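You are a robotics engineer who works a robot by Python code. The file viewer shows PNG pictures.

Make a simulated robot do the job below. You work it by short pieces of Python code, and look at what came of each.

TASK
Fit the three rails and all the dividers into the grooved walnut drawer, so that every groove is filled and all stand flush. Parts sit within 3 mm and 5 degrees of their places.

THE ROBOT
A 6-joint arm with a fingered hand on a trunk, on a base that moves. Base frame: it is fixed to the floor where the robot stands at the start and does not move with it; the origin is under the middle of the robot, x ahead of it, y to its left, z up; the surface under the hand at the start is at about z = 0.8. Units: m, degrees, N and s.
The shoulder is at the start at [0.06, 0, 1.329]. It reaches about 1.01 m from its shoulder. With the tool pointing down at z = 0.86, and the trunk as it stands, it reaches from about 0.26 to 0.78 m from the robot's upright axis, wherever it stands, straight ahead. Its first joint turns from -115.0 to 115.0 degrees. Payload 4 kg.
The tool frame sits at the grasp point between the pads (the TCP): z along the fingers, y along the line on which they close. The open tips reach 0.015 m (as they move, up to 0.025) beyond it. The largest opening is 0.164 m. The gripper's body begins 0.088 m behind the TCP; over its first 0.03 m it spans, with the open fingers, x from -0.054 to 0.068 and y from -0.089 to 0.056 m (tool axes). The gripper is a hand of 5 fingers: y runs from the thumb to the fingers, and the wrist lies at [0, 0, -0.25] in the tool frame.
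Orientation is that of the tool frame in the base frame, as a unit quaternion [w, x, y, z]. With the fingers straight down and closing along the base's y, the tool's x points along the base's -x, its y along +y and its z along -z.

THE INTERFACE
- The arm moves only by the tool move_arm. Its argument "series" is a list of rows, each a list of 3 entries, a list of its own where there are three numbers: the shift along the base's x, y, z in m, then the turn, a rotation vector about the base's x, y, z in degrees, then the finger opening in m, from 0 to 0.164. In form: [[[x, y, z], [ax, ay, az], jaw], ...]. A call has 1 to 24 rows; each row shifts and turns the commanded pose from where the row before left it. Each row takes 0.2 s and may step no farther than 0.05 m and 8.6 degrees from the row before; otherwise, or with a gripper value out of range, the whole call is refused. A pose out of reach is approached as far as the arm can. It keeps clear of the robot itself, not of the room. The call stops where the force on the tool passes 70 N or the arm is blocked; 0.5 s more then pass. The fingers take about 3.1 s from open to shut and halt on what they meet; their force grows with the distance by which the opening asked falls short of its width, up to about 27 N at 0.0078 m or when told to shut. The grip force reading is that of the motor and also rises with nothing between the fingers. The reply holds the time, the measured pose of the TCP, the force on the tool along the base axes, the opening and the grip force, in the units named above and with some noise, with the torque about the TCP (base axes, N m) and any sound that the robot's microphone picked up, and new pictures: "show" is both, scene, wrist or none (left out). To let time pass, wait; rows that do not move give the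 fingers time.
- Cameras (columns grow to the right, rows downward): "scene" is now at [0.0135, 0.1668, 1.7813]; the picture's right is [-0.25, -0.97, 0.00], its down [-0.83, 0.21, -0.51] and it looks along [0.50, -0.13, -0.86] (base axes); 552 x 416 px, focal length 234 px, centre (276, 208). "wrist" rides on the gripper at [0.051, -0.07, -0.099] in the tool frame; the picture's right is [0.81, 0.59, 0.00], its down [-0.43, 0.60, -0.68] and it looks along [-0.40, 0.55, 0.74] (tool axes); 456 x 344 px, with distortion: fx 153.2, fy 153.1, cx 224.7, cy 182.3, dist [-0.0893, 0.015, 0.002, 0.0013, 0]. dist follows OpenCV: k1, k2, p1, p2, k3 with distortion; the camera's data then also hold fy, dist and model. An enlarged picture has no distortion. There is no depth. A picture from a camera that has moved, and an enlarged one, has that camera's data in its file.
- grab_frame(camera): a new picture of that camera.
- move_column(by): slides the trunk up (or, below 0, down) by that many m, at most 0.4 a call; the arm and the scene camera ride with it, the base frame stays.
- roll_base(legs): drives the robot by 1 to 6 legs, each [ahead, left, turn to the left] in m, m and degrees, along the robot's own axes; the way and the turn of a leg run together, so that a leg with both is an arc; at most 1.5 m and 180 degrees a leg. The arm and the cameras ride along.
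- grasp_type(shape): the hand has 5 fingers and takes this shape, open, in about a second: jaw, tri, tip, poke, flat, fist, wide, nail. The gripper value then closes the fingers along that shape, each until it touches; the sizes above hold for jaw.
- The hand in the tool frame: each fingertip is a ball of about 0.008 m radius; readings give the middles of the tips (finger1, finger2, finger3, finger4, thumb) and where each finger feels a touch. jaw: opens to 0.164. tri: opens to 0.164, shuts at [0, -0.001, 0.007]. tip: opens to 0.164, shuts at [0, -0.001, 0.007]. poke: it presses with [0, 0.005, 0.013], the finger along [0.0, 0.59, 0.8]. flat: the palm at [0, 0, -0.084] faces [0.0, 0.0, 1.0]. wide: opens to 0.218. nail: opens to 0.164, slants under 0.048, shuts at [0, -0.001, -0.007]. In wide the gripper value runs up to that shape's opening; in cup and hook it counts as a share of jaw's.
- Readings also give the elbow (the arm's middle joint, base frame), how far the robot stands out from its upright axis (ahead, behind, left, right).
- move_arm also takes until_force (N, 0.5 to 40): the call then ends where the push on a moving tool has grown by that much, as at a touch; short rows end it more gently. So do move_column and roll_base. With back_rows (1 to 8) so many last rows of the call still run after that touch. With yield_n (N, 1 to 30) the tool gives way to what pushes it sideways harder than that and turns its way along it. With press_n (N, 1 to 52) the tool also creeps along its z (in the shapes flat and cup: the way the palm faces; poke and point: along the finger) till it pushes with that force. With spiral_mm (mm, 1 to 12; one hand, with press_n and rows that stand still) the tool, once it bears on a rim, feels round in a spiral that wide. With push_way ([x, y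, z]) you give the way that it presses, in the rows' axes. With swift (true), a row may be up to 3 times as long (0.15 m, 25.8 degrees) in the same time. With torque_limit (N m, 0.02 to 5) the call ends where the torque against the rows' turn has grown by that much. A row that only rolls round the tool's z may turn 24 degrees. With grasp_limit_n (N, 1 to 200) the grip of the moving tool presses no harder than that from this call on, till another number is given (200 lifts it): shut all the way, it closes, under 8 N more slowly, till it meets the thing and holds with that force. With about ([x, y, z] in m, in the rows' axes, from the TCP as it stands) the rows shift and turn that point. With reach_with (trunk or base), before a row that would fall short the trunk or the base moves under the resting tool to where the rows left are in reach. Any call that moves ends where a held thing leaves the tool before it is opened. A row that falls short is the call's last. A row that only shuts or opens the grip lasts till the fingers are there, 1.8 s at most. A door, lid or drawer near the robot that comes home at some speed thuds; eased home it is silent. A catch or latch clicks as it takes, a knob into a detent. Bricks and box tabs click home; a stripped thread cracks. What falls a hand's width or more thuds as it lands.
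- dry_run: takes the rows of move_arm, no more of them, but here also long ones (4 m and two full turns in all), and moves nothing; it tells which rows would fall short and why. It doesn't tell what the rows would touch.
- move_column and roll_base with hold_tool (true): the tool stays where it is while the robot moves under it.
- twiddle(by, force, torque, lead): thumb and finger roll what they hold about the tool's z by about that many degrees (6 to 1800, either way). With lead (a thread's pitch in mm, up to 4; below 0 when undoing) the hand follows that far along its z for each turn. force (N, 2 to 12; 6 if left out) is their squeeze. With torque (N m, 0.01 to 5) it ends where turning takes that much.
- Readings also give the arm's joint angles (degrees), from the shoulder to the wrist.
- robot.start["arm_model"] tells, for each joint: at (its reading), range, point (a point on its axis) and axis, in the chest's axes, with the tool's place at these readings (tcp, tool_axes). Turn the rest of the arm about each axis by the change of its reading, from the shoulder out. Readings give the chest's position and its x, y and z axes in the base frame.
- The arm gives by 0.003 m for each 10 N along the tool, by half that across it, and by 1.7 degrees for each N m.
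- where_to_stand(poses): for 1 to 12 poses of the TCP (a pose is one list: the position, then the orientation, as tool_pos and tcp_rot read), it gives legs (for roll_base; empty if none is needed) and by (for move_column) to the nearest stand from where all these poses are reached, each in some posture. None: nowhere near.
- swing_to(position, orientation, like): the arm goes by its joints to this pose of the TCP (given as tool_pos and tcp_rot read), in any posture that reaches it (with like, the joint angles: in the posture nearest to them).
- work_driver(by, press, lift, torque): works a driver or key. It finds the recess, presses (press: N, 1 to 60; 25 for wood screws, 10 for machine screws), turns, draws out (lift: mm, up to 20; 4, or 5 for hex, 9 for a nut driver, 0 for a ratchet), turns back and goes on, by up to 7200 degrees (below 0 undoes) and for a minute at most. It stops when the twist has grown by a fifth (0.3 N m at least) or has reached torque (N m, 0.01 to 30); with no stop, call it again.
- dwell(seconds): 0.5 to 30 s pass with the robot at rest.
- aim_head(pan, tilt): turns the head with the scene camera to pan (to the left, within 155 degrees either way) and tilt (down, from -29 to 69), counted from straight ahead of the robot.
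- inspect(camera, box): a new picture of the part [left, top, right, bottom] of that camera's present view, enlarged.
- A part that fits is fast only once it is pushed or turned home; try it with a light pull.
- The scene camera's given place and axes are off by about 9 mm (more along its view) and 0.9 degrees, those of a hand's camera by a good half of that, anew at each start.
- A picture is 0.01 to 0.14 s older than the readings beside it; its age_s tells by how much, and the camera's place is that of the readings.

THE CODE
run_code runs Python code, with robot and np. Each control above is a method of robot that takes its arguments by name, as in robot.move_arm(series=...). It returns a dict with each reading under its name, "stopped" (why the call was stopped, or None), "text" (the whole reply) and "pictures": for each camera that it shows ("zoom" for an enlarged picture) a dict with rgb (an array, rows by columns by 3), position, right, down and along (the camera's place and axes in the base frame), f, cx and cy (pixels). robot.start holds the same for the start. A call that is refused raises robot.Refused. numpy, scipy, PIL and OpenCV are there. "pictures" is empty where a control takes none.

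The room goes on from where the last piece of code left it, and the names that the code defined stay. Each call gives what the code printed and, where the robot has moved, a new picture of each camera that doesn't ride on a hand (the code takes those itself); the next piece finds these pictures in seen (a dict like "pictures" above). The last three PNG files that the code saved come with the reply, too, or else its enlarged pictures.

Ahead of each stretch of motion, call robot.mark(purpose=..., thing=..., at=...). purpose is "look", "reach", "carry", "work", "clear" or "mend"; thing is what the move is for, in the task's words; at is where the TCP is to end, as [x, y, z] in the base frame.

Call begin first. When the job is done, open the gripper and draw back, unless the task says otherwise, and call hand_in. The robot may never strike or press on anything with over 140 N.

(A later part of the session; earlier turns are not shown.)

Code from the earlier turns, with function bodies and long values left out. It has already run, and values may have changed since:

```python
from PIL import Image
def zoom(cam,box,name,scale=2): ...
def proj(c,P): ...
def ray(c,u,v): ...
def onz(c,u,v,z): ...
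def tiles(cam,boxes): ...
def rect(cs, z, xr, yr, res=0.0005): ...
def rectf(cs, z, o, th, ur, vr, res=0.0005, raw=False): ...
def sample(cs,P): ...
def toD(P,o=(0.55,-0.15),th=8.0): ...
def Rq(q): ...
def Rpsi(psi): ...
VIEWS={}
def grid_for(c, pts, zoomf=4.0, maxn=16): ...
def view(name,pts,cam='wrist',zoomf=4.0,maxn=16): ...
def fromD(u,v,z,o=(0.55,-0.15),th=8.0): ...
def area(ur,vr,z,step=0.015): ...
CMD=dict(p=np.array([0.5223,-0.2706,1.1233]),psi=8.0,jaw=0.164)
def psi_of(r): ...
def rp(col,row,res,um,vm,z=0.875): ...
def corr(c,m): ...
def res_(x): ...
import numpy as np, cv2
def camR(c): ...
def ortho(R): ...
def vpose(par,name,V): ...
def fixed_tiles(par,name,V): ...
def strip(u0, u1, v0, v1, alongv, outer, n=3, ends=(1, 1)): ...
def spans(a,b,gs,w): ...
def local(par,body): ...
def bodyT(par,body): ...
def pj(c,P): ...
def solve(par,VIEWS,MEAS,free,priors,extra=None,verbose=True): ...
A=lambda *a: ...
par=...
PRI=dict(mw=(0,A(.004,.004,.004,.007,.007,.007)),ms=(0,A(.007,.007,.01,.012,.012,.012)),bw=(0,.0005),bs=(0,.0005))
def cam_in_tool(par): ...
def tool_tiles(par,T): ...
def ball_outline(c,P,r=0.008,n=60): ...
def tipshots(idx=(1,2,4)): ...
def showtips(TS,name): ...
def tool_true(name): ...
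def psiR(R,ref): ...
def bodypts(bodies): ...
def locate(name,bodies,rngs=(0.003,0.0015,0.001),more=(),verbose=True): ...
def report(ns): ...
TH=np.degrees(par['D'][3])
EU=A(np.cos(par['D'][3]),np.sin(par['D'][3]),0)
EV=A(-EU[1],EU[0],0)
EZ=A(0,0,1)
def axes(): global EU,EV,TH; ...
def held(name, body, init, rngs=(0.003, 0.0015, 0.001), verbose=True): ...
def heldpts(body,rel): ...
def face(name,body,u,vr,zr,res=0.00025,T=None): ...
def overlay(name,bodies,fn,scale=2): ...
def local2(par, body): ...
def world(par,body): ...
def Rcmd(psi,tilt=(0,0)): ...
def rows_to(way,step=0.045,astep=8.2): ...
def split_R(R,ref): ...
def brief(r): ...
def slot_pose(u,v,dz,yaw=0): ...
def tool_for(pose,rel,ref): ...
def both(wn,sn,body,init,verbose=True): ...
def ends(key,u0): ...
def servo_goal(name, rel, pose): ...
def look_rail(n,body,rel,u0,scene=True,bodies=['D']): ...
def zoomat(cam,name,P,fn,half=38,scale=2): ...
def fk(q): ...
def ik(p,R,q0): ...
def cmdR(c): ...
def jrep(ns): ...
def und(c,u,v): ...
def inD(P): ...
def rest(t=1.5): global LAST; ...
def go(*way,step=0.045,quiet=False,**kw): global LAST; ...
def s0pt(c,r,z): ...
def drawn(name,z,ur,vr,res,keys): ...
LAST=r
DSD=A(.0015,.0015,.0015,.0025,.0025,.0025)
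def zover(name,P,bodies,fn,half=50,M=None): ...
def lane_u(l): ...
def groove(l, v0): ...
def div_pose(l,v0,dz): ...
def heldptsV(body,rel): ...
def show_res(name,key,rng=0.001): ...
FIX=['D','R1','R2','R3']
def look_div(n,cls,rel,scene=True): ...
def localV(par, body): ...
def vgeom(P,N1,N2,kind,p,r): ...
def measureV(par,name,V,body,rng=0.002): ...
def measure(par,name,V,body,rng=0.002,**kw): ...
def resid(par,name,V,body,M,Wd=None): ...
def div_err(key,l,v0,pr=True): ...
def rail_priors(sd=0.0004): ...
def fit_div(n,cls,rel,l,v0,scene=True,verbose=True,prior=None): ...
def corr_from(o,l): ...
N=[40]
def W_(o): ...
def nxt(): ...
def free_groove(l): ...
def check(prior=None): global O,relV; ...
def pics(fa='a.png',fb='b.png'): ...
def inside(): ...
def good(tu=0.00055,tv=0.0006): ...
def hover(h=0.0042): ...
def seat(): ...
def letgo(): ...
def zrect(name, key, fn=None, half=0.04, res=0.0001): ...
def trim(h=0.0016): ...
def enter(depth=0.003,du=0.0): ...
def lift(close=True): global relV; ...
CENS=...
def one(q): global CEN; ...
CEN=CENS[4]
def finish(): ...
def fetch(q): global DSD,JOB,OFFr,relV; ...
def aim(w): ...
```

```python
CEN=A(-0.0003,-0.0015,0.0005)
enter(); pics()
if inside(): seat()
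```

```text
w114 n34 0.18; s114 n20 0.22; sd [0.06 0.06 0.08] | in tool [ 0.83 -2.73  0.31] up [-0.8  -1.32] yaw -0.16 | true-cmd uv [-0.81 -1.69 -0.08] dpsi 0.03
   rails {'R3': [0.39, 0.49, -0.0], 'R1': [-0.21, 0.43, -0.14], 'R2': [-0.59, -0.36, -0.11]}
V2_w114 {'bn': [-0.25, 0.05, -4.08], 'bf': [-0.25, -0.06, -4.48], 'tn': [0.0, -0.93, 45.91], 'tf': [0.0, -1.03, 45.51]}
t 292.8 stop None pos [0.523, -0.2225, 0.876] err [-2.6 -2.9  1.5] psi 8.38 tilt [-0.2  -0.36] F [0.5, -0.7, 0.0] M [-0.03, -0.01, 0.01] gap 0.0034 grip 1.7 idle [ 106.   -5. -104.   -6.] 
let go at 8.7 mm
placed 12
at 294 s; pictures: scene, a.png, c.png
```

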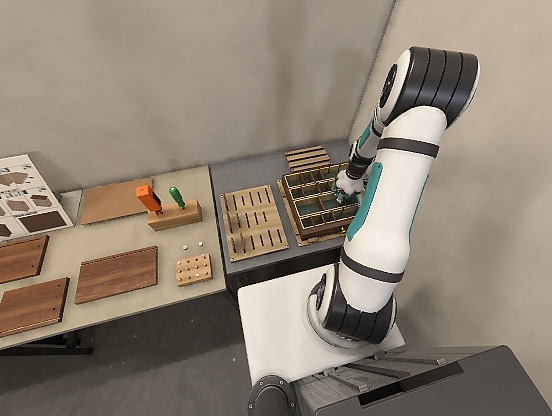

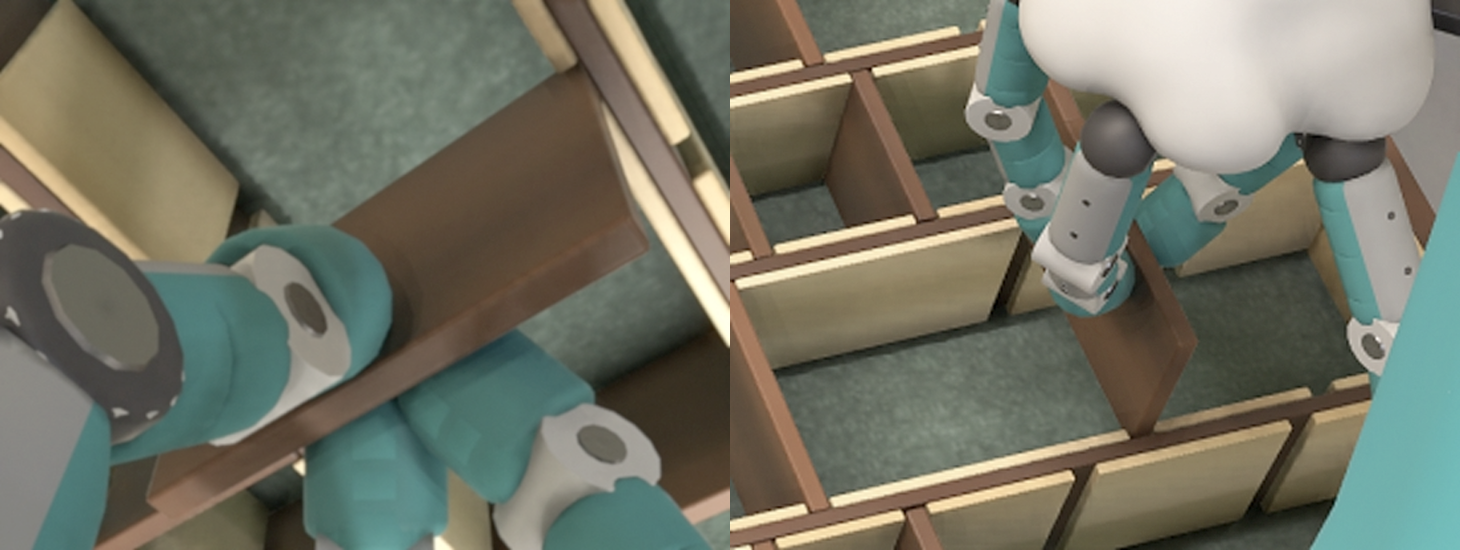

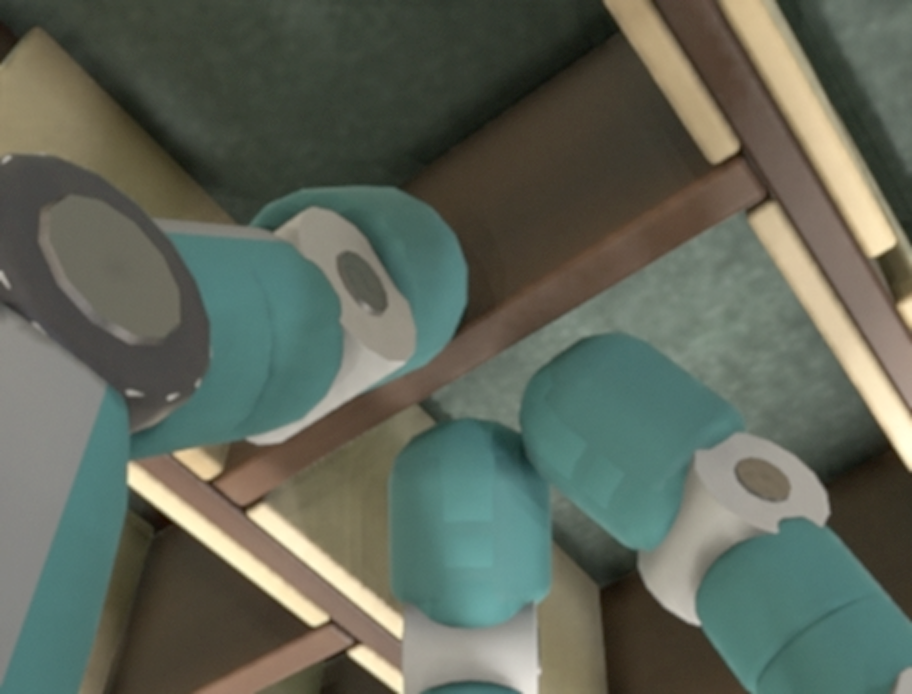

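```python
CEN=A(-0.0009,-0.0015,-0.0002)
_check=check
def check(prior=None):
    global CEN
    o=_check(prior); n='w%d'%N[0]; CEN=0.7*CEN+0.3*(inD(tool_true(n)[0])-inD(VIEWS[n]['cmd']['p'])); return o
def one(q):
    fetch(q); hover(); return finish()
one((1,1))
```

```text
{'q': (1, 1), 'k': 'V1r11', 'l': 1, 'gi': 3, 'v0': np.float64(-0.02990101093761869), 'cls': 'V1'}
rack: true-cmd [-1.92 -1.14 -0.94] d [-0.7  0.1  0.4 -2.7 -0.  -0.9] n 87 to go [ -0.3   0.5 -24.2]
t 301.5 stop None pos [0.4853, 0.209, 0.8599] err [-0.6 -4.1  0.8] psi 8.38 tilt [ 0.12 -0.11] F [0.1, 0.0, -0.5] M [-0.02, -0.01, 0.0] gap 0.0033 grip 2.1 idle [ 110.   -7. -109.   -9.] 
touch [False, True, False, False, True] gap 0.0032 idle z -0.0047 -0.0045
held n 31 rms 0.07 [ 1.2  -2.73  0.59] up [ 1.18 -1.67] yaw 0.62
w118 n33 0.08; s118 n22 0.15; sd [0.05 0.07 0.1 ] | in tool [ 1.14 -2.67  0.53] up [ 1.64 -1.05] yaw 0.69 | true-cmd uv [ 0.48 -1.98 -1.11] dpsi -0.00
   rails {'R3': [0.36, 0.44, -0.08], 'R1': [-0.22, 0.48, -0.11], 'R2': [-0.56, -0.32, -0.05]}
V1_w118 {'bn': [2.17, -0.83, 2.74], 'bf': [2.15, -0.74, 3.93], 'tn': [0.87, -1.29, 52.72], 'tf': [0.85, -1.2, 53.91]}
w119 n32 0.19; s119 n21 0.18; sd [0.06 0.08 0.11] | in tool [ 1.12 -2.65  0.58] up [ 1.64 -1.06] yaw 0.75 | true-cmd uv [-0.81 -2.32 -1.22] dpsi 0.01
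   rails {'R3': [0.38, 0.46, -0.04], 'R1': [-0.22, 0.49, -0.1], 'R2': [-0.57, -0.32, -0.02]}
V1_w119 {'bn': [-0.95, -0.63, 1.12], 'bf': [-0.97, -0.49, 2.32], 'tn': [-2.26, -1.08, 51.1], 'tf': [-2.28, -0.95, 52.3]}
w120 n31 0.09; s120 n21 0.21; sd [0.06 0.08 0.11] | in tool [ 1.18 -2.71  0.46] up [ 1.76 -1.06] yaw 0.67 | true-cmd uv [-0.82 -2.59 -0.96] dpsi -0.01
   rails {'R3': [0.39, 0.45, -0.1], 'R1': [-0.21, 0.47, -0.13], 'R2': [-0.56, -0.33, -0.04]}
V1_w120 {'bn': [-0.04, -0.68, 1.46], 'bf': [-0.06, -0.62, 2.75], 'tn': [-1.45, -1.13, 51.44], 'tf': [-1.47, -1.07, 52.73]}
w121 n33 0.12; s121 n20 0.16; sd [0.05 0.07 0.1 ] | in tool [ 1.1  -2.61  0.66] up [ 1.6  -1.06] yaw 0.70 | true-cmd uv [-0.01 -2.69 -0.4 ] dpsi -0.01
   rails {'R3': [0.35, 0.45, -0.02], 'R1': [-0.21, 0.49, -0.07], 'R2': [-0.57, -0.31, 0.01]}
V1_w121 {'bn': [0.71, -0.3, -4.17], 'bf': [0.7, -0.21, -3.02], 'tn': [-0.54, -0.77, 45.81], 'tf': [-0.56, -0.68, 46.96]}
t 312.2 stop None pos [0.4545, -0.212, 0.877] err [-0.2 -2.9 -1.2] psi 8.26 tilt [-0.71  0.29] F [0.3, -0.6, 0.3] M [0.03, -0.02, -0.02] gap 0.0032 grip 2.2 idle [ 106.   -4. -106.   -4.] 
let go at 12.0 mm
placed 13
at 314 s; pictures: scene, a.png, c.png
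```

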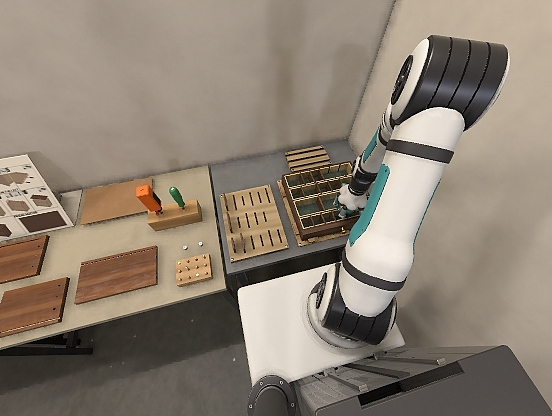

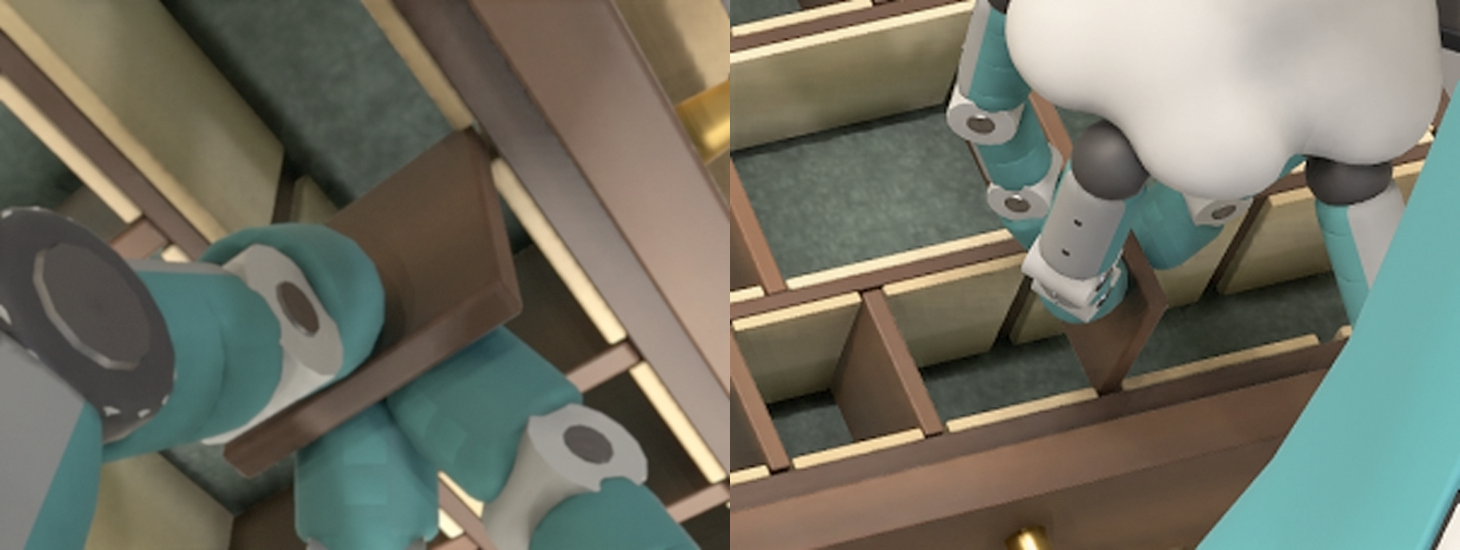

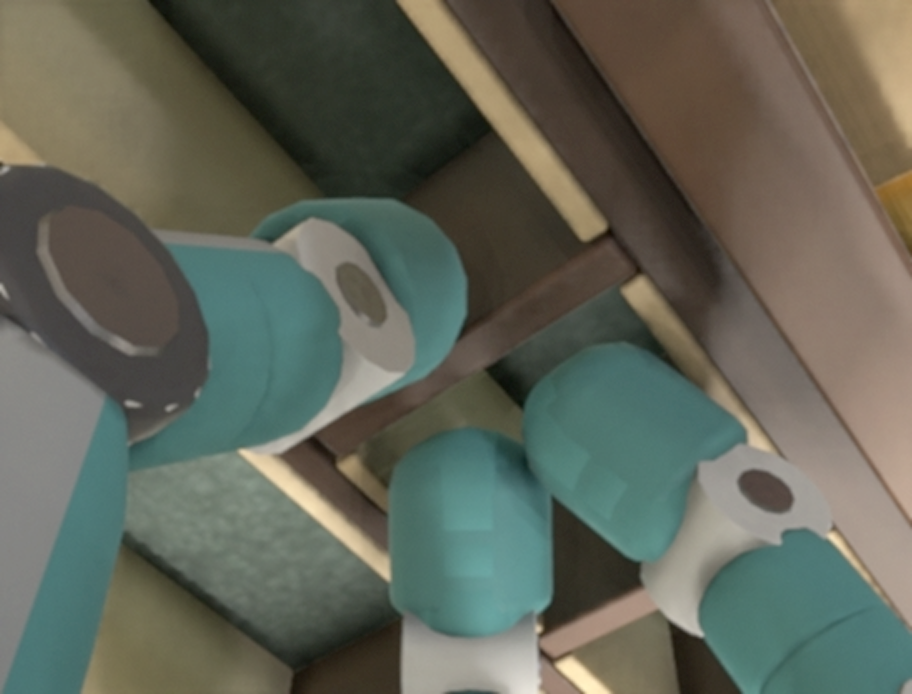

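```python
CEN=A(-0.0007,-0.0021,-0.0006); OFFr=A(-0.0012,-0.0016,-0.0006)
one((2,1))
```

```text
{'q': (2, 1), 'k': 'V4r21', 'l': 4, 'gi': 3, 'v0': np.float64(-0.05784447477989745), 'cls': 'V4'}
rack: true-cmd [-1.42 -1.55 -1.93] d [ 0.5  0.1  0.1 -1.1  1.3  0. ] n 52 to go [  0.2  -0.1 -22.7]
t 320.6 stop None pos [0.3835, 0.1963, 0.8591] err [-2.6 -2.8 -0.4] psi 8.38 tilt [0. 0.] F [0.0, -0.4, 0.0] M [0.02, 0.01, -0.03] gap 0.0041 grip 2.0 idle [ 109.   -7. -110.   -8.] 
touch [False, True, False, False, True] gap 0.0041 idle z -0.0068 -0.0077
held n 33 rms 0.22 [-0.31 -2.37  0.81] up [ 1.38 -0.77] yaw 1.41
w125 n30 0.14; s125 n24 0.22; sd [0.12 0.08 0.1 ] | in tool [-0.57 -2.06  1.05] up [ 1.32 -0.23] yaw 1.02 | true-cmd uv [ 0.01 -2.12 -1.18] dpsi 0.10
   rails {'R3': [0.35, 0.45, -0.02], 'R1': [-0.1, 0.5, -0.07], 'R2': [-0.53, -0.35, -0.03]}
V4_w125 {'bn': [1.21, 0.35, 2.61], 'bf': [1.19, -0.04, 4.14], 'tn': [0.06, 0.01, 52.59], 'tf': [0.04, -0.38, 54.13]}
w126 n28 0.09; s126 n21 0.18; sd [0.12 0.08 0.1 ] | in tool [-0.57 -2.02  1.01] up [ 1.49 -0.19] yaw 1.06 | true-cmd uv [-0.62 -1.27 -1.32] dpsi 0.27
   rails {'R3': [0.35, 0.45, -0.02], 'R1': [-0.11, 0.5, -0.07], 'R2': [-0.53, -0.38, -0.02]}
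V4_w126 {'bn': [-0.43, 0.8, 1.27], 'bf': [-0.45, 1.01, 2.84], 'tn': [-1.6, 0.45, 51.25], 'tf': [-1.62, 0.66, 52.82]}
w127 n30 0.08; s127 n22 0.19; sd [0.11 0.08 0.1 ] | in tool [-0.58 -2.07  0.97] up [ 1.45 -0.2 ] yaw 0.99 | true-cmd uv [-1.21 -1.62 -1.37] dpsi 0.26
   rails {'R3': [0.35, 0.45, -0.02], 'R1': [-0.09, 0.5, -0.08], 'R2': [-0.52, -0.36, -0.03]}
V4_w127 {'bn': [-0.64, -0.09, 1.29], 'bf': [-0.66, 0.05, 2.81], 'tn': [-1.78, -0.43, 51.27], 'tf': [-1.8, -0.29, 52.8]}
w128 n31 0.15; s128 n20 0.23; sd [0.11 0.08 0.1 ] | in tool [-0.56 -2.05  1.06] up [ 1.4  -0.25] yaw 1.02 | true-cmd uv [-0.42 -1.75 -0.26] dpsi 0.26
   rails {'R3': [0.35, 0.45, -0.02], 'R1': [-0.11, 0.54, -0.08], 'R2': [-0.52, -0.35, -0.02]}
V4_w128 {'bn': [0.61, -0.09, -3.78], 'bf': [0.59, 0.09, -2.32], 'tn': [-0.48, -0.47, 46.21], 'tf': [-0.5, -0.29, 47.66]}
t 332.1 stop None pos [0.6625, -0.2115, 0.8714] err [-1.  -3.1 -0.6] psi 7.91 tilt [0.09 0.35] F [-0.7, 0.0, 0.4] M [-0.01, 0.02, 0.01] gap 0.0041 grip 1.4 idle [ 109.   -7. -109.   -8.] 
let go at 6.0 mm
placed 14
at 334 s; pictures: scene, a.png, c.png
```

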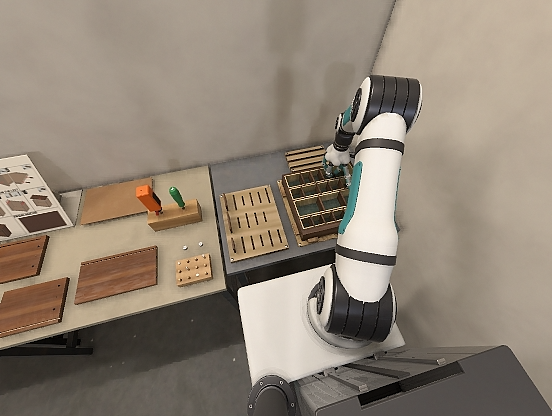

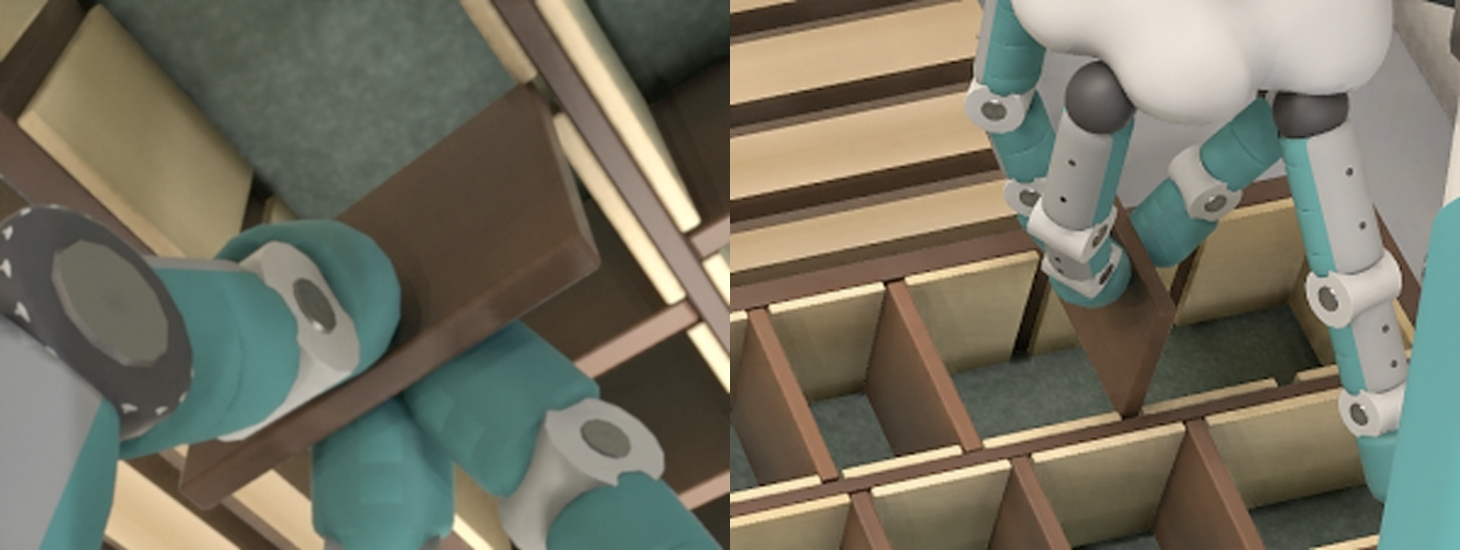

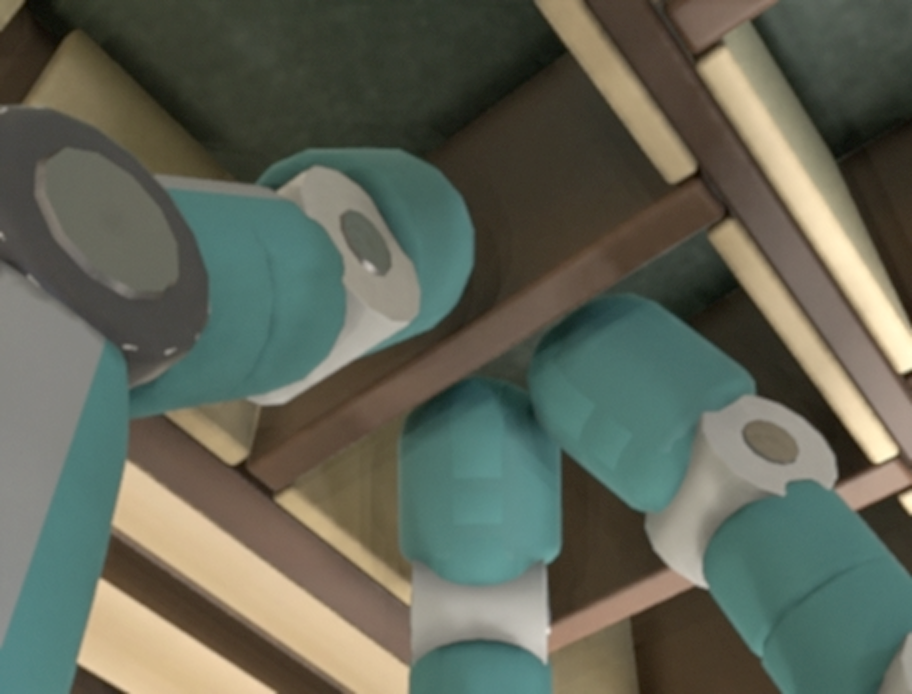

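```python
CEN=A(-0.0004,-0.0018,-0.0008)
one((0,0))
```

```text
{'q': (0, 0), 'k': 'V4r00', 'l': 4, 'gi': 4, 'v0': np.float64(-0.10773515424110026), 'cls': 'V4'}
rack: true-cmd [-2.63 -2.97 -1.47] d [-1.   0.1  0.3 -0.4 -0.6  1.5] n 34 to go [  1.4   1.4 -23.5]
t 340.8 stop None pos [0.5773, 0.2604, 0.8587] err [-2.1 -4.3 -0.6] psi 8.26 tilt [ 0.02 -0.23] F [0.1, -0.2, -0.9] M [-0.06, -0.01, 0.04] gap 0.0021 grip 1.3 idle [ 112.   -9. -110.   -8.] 
touch [False, False, False, False, True] gap 0.0024 idle z -0.0042 -0.0057
held n 34 rms 0.10 [-0.2  -2.58  0.1 ] up [ 0.33 -2.04] yaw -1.07
w132 n32 0.18; s132 n26 0.18; sd [0.12 0.07 0.09] | in tool [-0.36 -2.53 -0.01] up [ 0.56 -1.95] yaw -1.53 | true-cmd uv [-1.   -3.23 -1.13] dpsi 0.20
   rails {'R3': [0.39, 0.39, -0.1], 'R1': [-0.15, 0.43, -0.07], 'R2': [-0.52, -0.38, -0.05]}
V4_w132 {'bn': [-0.07, -1.13, 3.63], 'bf': [-0.07, -1.46, 4.31], 'tn': [-0.58, -2.23, 53.62], 'tf': [-0.58, -2.56, 54.3]}
w133 n30 0.17; s133 n25 0.15; sd [0.11 0.07 0.1 ] | in tool [-0.35 -2.6  -0.08] up [ 0.6  -1.98] yaw -1.57 | true-cmd uv [-0.47 -1.83 -1.3 ] dpsi 0.24
   rails {'R3': [0.39, 0.39, -0.1], 'R1': [-0.19, 0.43, -0.01], 'R2': [-0.57, -0.4, 0.02]}
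V4_w133 {'bn': [0.46, 0.86, 1.36], 'bf': [0.46, 0.51, 2.11], 'tn': [-0.09, -0.26, 51.35], 'tf': [-0.1, -0.61, 52.09]}
w134 n32 0.23; s134 n20 0.19; sd [0.12 0.07 0.1 ] | in tool [-0.34 -2.58 -0.12] up [ 0.61 -1.71] yaw -1.53 | true-cmd uv [-0.94 -1.4  -1.52] dpsi 0.23
   rails {'R3': [0.39, 0.36, -0.07], 'R1': [-0.15, 0.4, -0.01], 'R2': [-0.53, -0.39, -0.02]}
V4_w134 {'bn': [-0.51, 0.56, -4.22], 'bf': [-0.51, 0.26, -3.51], 'tn': [-1.04, -0.38, 45.77], 'tf': [-1.04, -0.68, 46.48]}
t 351.1 stop None pos [0.6708, -0.261, 0.8736] err [-0.4 -3.4 -1.6] psi 10.10 tilt [-0.8  -0.07] F [0.4, 0.5, -0.7] M [-0.02, 0.03, 0.02] gap 0.0024 grip 2.2 idle [ 104.   -4. -106.   -6.] 
let go at 8.0 mm
placed 15
at 353 s; pictures: scene, a.png, c.png
```

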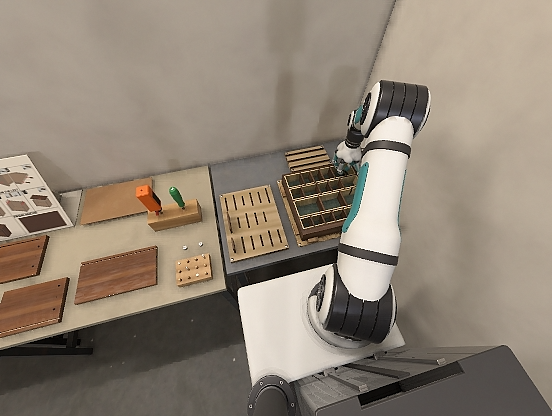

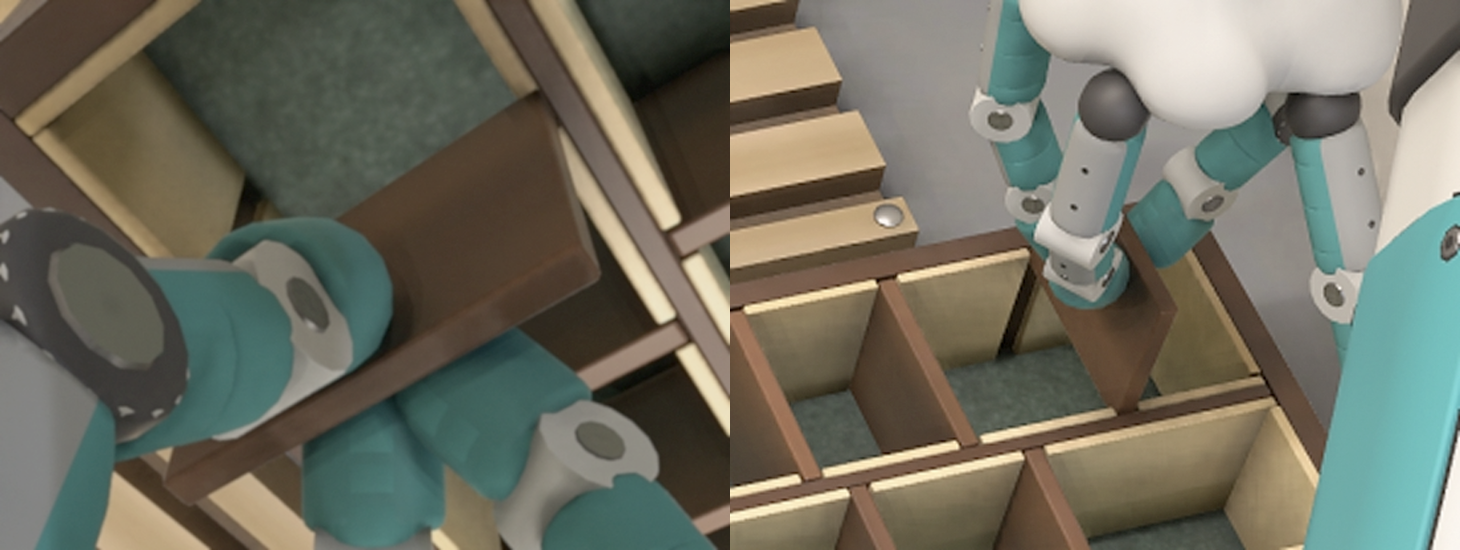

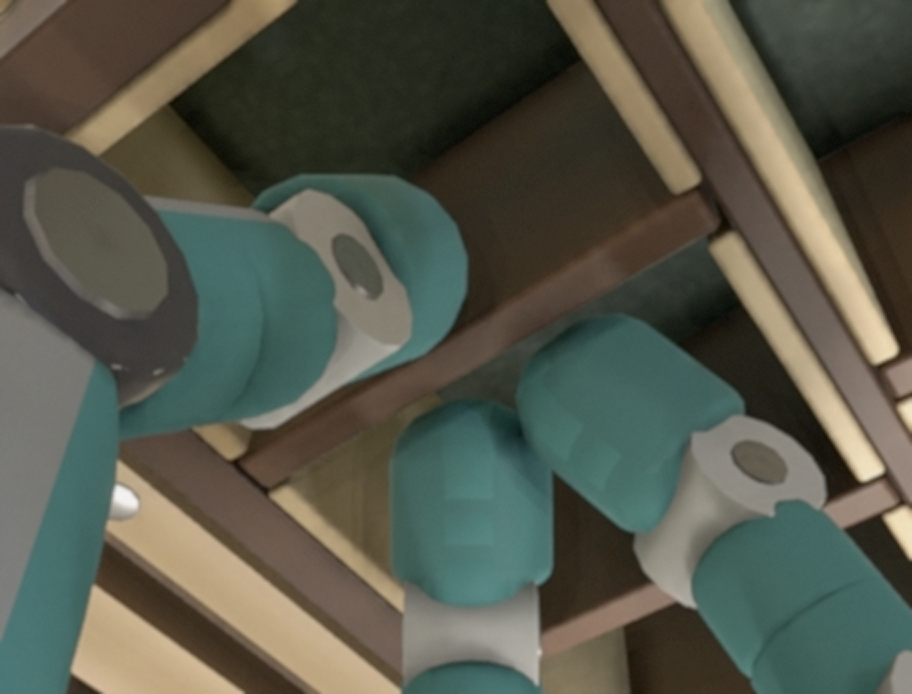

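```python
CEN=A(-0.0003,-0.002,-0.0005)
one((1,0))
```

```text
{'q': (1, 0), 'k': 'V2r10', 'l': 2, 'gi': 2, 'v0': np.float64(-0.1047177791496354), 'cls': 'V2'}
rack: true-cmd [-0.34 -2.37 -1.49] d [-1.8 -0.  -1.1  0.4  0.3  1.3] n 43 to go [ -1.3   0.4 -23.7]
t 360.2 stop None pos [0.4797, 0.2461, 0.8599] err [ 0.4 -3.7  0.5] psi 8.38 tilt [ 0.12 -0.11] F [0.3, 0.4, 0.5] M [0.02, 0.02, -0.03] gap 0.004 grip 1.6 idle [ 109.   -9. -110.   -8.] 
touch [False, True, False, False, True] gap 0.0036 idle z -0.0052 -0.005
held n 33 rms 0.16 [ 0.62 -2.37  1.23] up [ 0.34 -1.61] yaw -0.00
w138 n30 0.14; s138 n27 0.15; sd [0.06 0.06 0.08] | in tool [ 0.44 -2.33  1.13] up [ 0.5  -2.01] yaw 0.02 | true-cmd uv [ 1.36 -1.66  0.72] dpsi 0.03
   rails {'R3': [0.4, 0.49, -0.03], 'R1': [-0.13, 0.43, -0.03], 'R2': [-0.56, -0.39, -0.07]}
V2_w138 {'bn': [2.3, 0.55, 5.0], 'bf': [2.29, 0.72, 6.06], 'tn': [1.62, -0.8, 54.98], 'tf': [1.61, -0.64, 56.04]}
w139 n36 0.23; s139 n27 0.15; sd [0.06 0.05 0.08] | in tool [ 0.45 -2.38  0.66] up [-0.51 -1.44] yaw 0.95 | true-cmd uv [ 0.16 -1.65  0.55] dpsi 0.02
   rails {'R3': [0.42, 0.48, -0.02], 'R1': [-0.11, 0.41, -0.05], 'R2': [-0.55, -0.38, -0.06]}
V2_w139 {'bn': [-1.74, -1.08, 2.99], 'bf': [-1.76, 0.33, 2.68], 'tn': [-1.53, -1.92, 52.98], 'tf': [-1.54, -0.51, 52.67]}
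w140 n34 0.10; s140 n28 0.19; sd [0.06 0.06 0.08] | in tool [ 0.49 -2.37  0.71] up [-0.37 -1.41] yaw 0.93 | true-cmd uv [ 0.35 -1.91 -0.19] dpsi 0.07
   rails {'R3': [0.42, 0.46, -0.07], 'R1': [-0.11, 0.45, -0.07], 'R2': [-0.54, -0.38, -0.05]}
V2_w140 {'bn': [0.17, -0.11, 1.31], 'bf': [0.17, -0.13, 1.1], 'tn': [0.3, -0.97, 51.3], 'tf': [0.3, -0.99, 51.1]}
w141 n32 0.24; s141 n24 0.28; sd [0.07 0.05 0.08] | in tool [ 0.56 -2.21  0.78] up [ 0.66 -0.9 ] yaw 0.80 | true-cmd uv [-0.4  -2.15 -0.34] dpsi 0.06
   rails {'R3': [0.41, 0.48, 0.01], 'R1': [-0.13, 0.48, -0.04], 'R2': [-0.55, -0.4, -0.05]}
V2_w141 {'bn': [0.15, -0.49, -4.23], 'bf': [0.14, -0.68, -3.02], 'tn': [-0.64, -0.91, 45.76], 'tf': [-0.65, -1.11, 46.98]}
t 371.7 stop None pos [0.5315, -0.2786, 0.8743] err [-1.3 -4.6  0.7] psi 7.45 tilt [-0.56 -0.27] F [0.5, -0.1, -0.5] M [-0.01, -0.01, 0.05] gap 0.0044 grip 2.6 idle [ 106.   -5. -106.   -5.] 
let go at 7.5 mm
placed 16
at 373 s; pictures: scene, a.png, c.png
```

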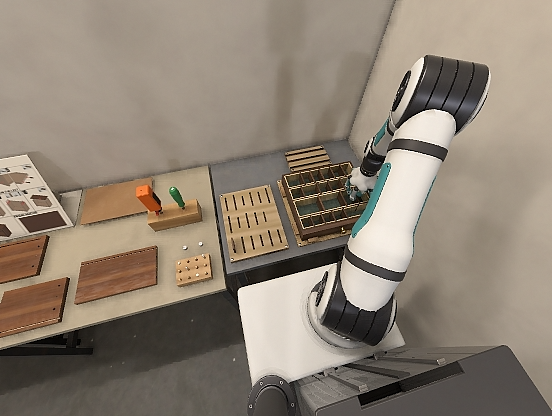

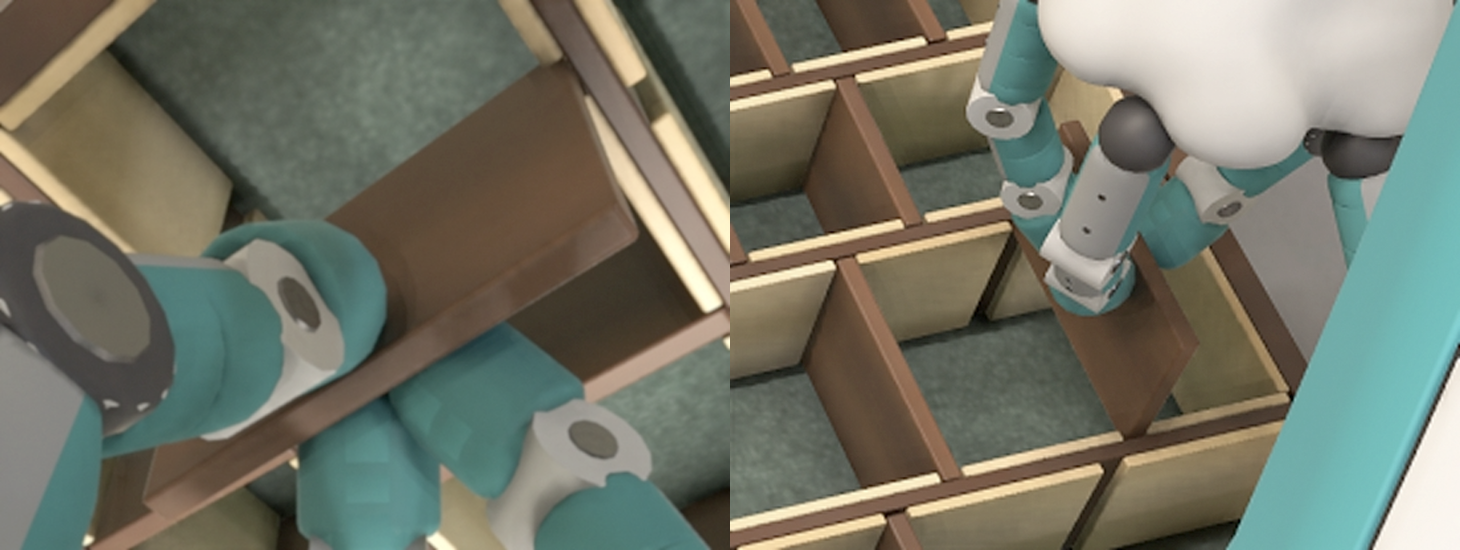

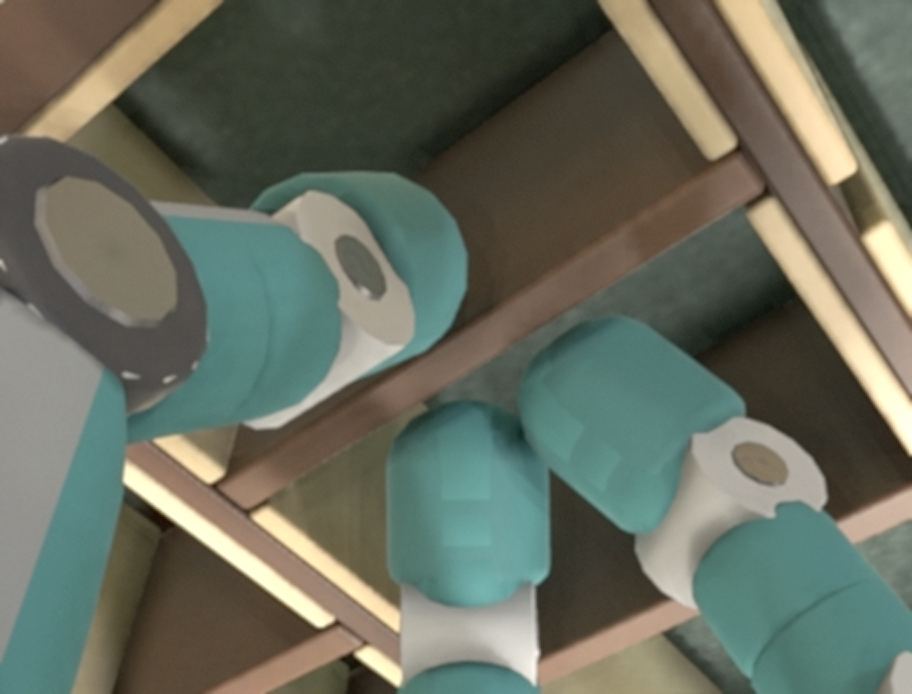

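```python
CEN=A(0.0005,-0.0022,-0.0003)
one((2,0))
```

```text
{'q': (2, 0), 'k': 'V1r20', 'l': 1, 'gi': 4, 'v0': np.float64(-0.09476378527201677), 'cls': 'V1'}
rack: true-cmd [ 0.06 -3.4   0.86] d [-0.8 -0.5 -0.2 -0.4  0.3 -0.2] n 15 to go [ -1.3   1.3 -26.1]
t 380.6 stop None pos [0.3796, 0.2331, 0.8594] err [-0.3 -2.8  1.4] psi 8.38 tilt [ 0.13 -0.22] F [-0.7, -0.2, 0.6] M [0.04, 0.03, 0.02] gap 0.0007 grip 1.7 idle [ 111.   -9. -113.  -11.] 
touch [False, False, True, False, True] gap 0.0 idle z -0.0025 -0.0055
held n 34 rms 0.07 [-0.38 -2.93  0.98] up [-3.21  1.71] yaw -3.12
w145 n32 0.21; s145 n22 0.21; sd [0.06 0.08 0.09] | in tool [-0.55 -2.88  0.9 ] up [-2.49  1.52] yaw -3.67 | true-cmd uv [ 0.11 -2.5  -1.62] dpsi 0.05
   rails {'R3': [0.39, 0.43, -0.04], 'R1': [-0.17, 0.47, -0.05], 'R2': [-0.55, -0.34, -0.0]}
V1_w145 {'bn': [0.57, 0.23, 3.0], 'bf': [0.57, -0.15, 2.9], 'tn': [0.67, 0.53, 53.0], 'tf': [0.67, 0.15, 52.9]}
w146 n31 0.21; s146 n21 0.20; sd [0.06 0.08 0.1 ] | in tool [-0.5  -3.01  0.72] up [-2.52  1.38] yaw -3.57 | true-cmd uv [-0.14 -1.84 -0.63] dpsi 0.06
   rails {'R3': [0.39, 0.45, -0.06], 'R1': [-0.17, 0.46, -0.05], 'R2': [-0.55, -0.34, 0.01]}
V1_w146 {'bn': [-0.37, 0.67, -2.13], 'bf': [-0.37, 0.35, -2.24], 'tn': [-0.25, 0.85, 47.87], 'tf': [-0.25, 0.54, 47.76]}
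t 390.0 stop None pos [0.4616, -0.2776, 0.8799] err [-1.  -4.1 -1.5] psi 12.06 tilt [ 1.6  -2.02] F [-0.1, -0.7, 0.1] M [-0.05, 0.0, 0.02] gap 0.0 grip 1.9 idle [ 104.   -2. -107.   -5.] 
let go at 15.0 mm
placed 17
at 391 s; pictures: scene, a.png, c.png
```

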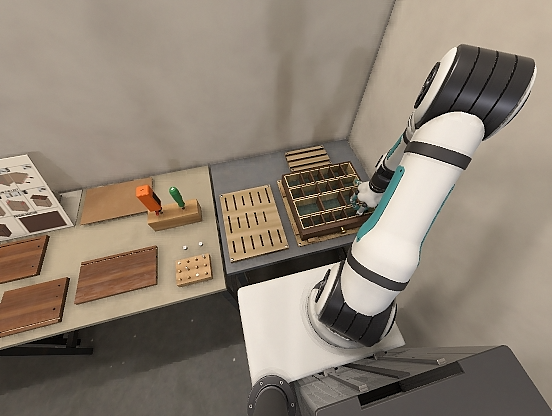

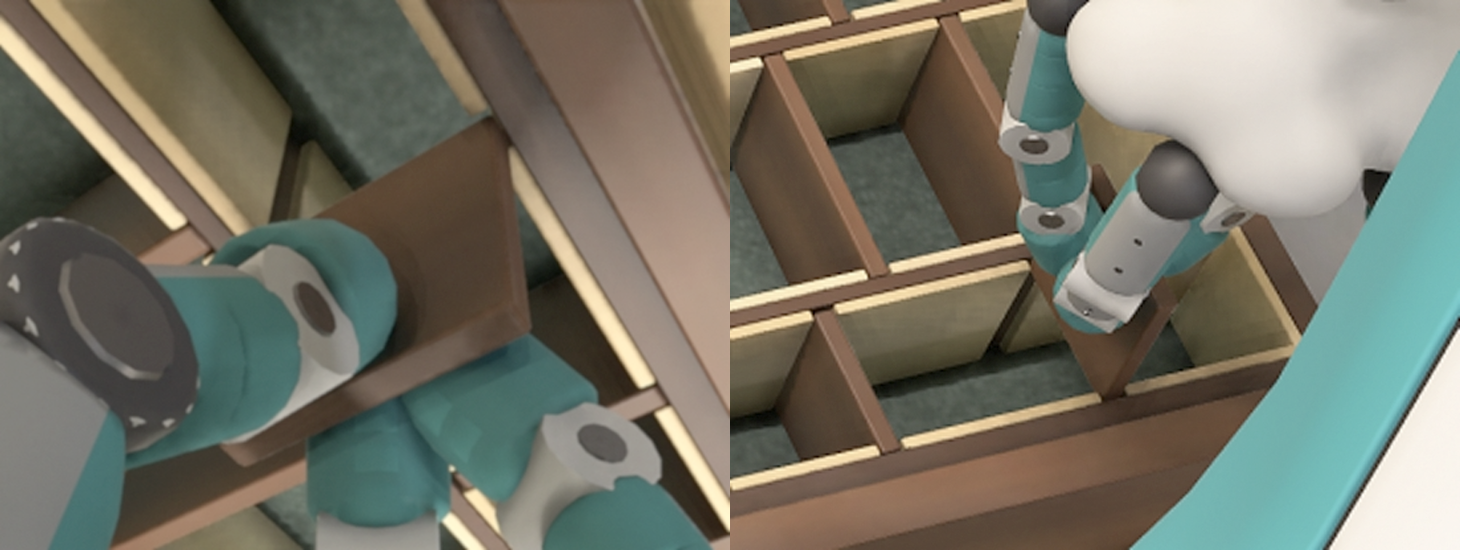

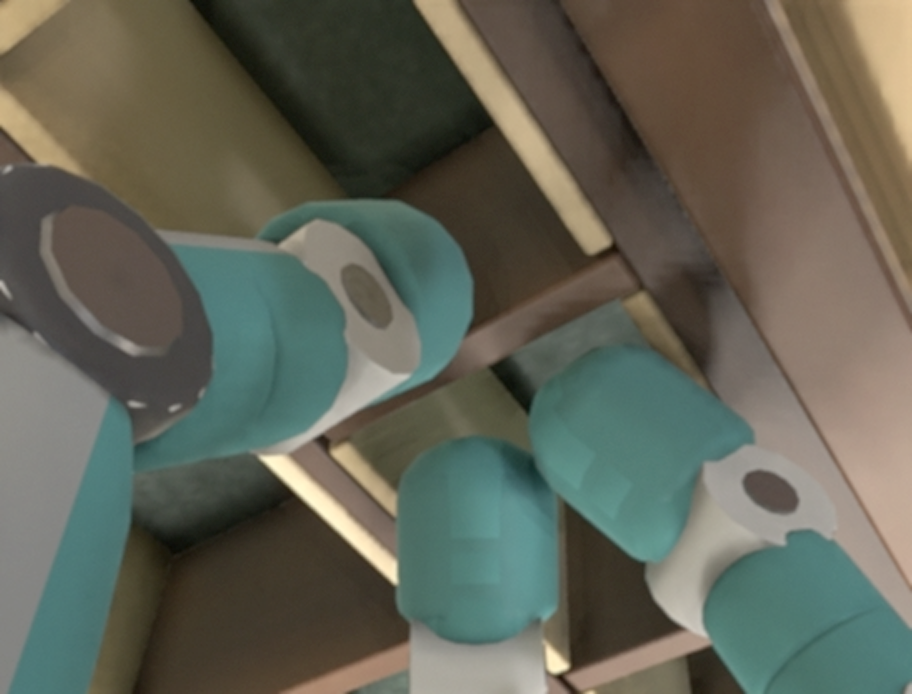

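```python
end=CMD['p']+0.19*EZ-0.02*EU
robot.mark(purpose='clear',thing='drawer',at=list(map(float,end)))
r=go(dict(p=CMD['p']+0.03*EZ,step=0.015),dict(p=end,psi=TH,tilt=(0,0),jaw=0.164,n=10),dict(n=1))
rest(1.0); brief(LAST)
pts=bodypts(FIX)
view('wF',pts,zoomf=4.0,maxn=16); VIEWS['wF']['cmd']=dict(CMD); locate('wF',FIX,rngs=(0.004,0.002,0.001))
view('sF',pts,'scene',6.0,maxn=6); par['d_sF']=np.zeros(6); PRI['d_sF']=(0,DSD*2)
for rng in (0.003,0.0015,0.001): solve(par,VIEWS,{('sF',b):measure(par,'sF',VIEWS['sF'],b,rng) for b in FIX},['d_sF'],PRI,verbose=False)
for b in('R1','R2','R3'): PRI[b]=(par[b].copy(),A(.002,.002,.003,.02,.02,1e-4))
SD=solve(par,VIEWS,{(n,b):measure(par,n,VIEWS[n],b,0.001) for n in('wF','sF') for b in FIX},['R1','R2','R3','d_wF','d_sF'],PRI)
for i,b in enumerate(('R3','R1','R2')): print(b,np.round((inD(par[b][:3])-A(par['gs'][i],0,0))*1e3,2),np.round(np.degrees(par[b][3:5]-A(par['D'][3],0)),2))
print('drawer moved?',np.round(par['d_wF']*1e3,1),np.round(par['d_sF']*1e3,1))
def topview(n):
    im=rectf(fixed_tiles(par,n,VIEWS[n]),par['D'][2],par['D'][:2],TH,(-0.15,0.15),(-0.17,0.17),0.0003).copy()
    for l in(1,2,3,4):
        for v0 in par['g%d'%l]:
            p,R=div_pose(l,v0,0)
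            for a in(-1,1):
                for b in(-1,1):
                    q=inD(p+R@A(a*par['VL'][l-1]/2,b*0.003,0)); cv2.circle(im,(int(round((0.17-q[1])/0.0003)),int(round((0.15-q[0])/0.0003))),1,(0,255,255),-1)
    return im
Image.fromarray(topview('sF')).save('a.png'); Image.fromarray(topview('wF')).save('b.png')
```

```text
t 394.6 stop None pos [0.4414, -0.2809, 1.0717] err [-1.4 -4.5  0.3] psi 8.38 tilt [ 0.25 -0.33] F [0.1, 0.2, -0.3] M [-0.01, 0.0, 0.01] gap 0.0763 grip 0.2 idle [ 112.  -11. -110.   -8.] 
t 395.7 stop None pos [0.4412, -0.2808, 1.0716] err [-1.6 -4.4  0.2] psi 8.38 tilt [ 0.37 -0.32] F [0.3, -0.2, 0.0] M [0.0, 0.0, -0.01] gap 0.1485 grip 0.0 idle [ 112.  -11. -110.   -8.] 
wF/D n156 0.11; wF/R1 n70 0.20; wF/R2 n88 0.20; wF/R3 n67 0.20;
wF tool [ 0.442  -0.2789  1.0705] -cmd [-0.82 -2.47 -0.88] -read [ 0.76  1.88 -1.08] dpsi 0.07 tilt [0.38 0.36] sd [0.09 0.1  0.11 0.3  0.29 0.15]
wF/D n156 0.10; wF/R1 n70 0.19; wF/R2 n88 0.21; wF/R3 n67 0.17; sF/D n156 0.07; sF/R1 n72 0.06; sF/R2 n80 0.06; sF/R3 n72 0.07;
R3 [0.31 0.49 0.11] [ 0.01 -0.01]
R1 [-0.2   0.47  0.03] [0.04 0.04]
R2 [-0.6  -0.32  0.04] [ 0.01 -0.  ]
drawer moved? [ 0.   0.8  0.3 -0.4  0.   0.9] [-0.1 -0.2 -0.  -0.1 -0.3  0.2]
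at 396 s; pictures: scene, a.png, b.png
```

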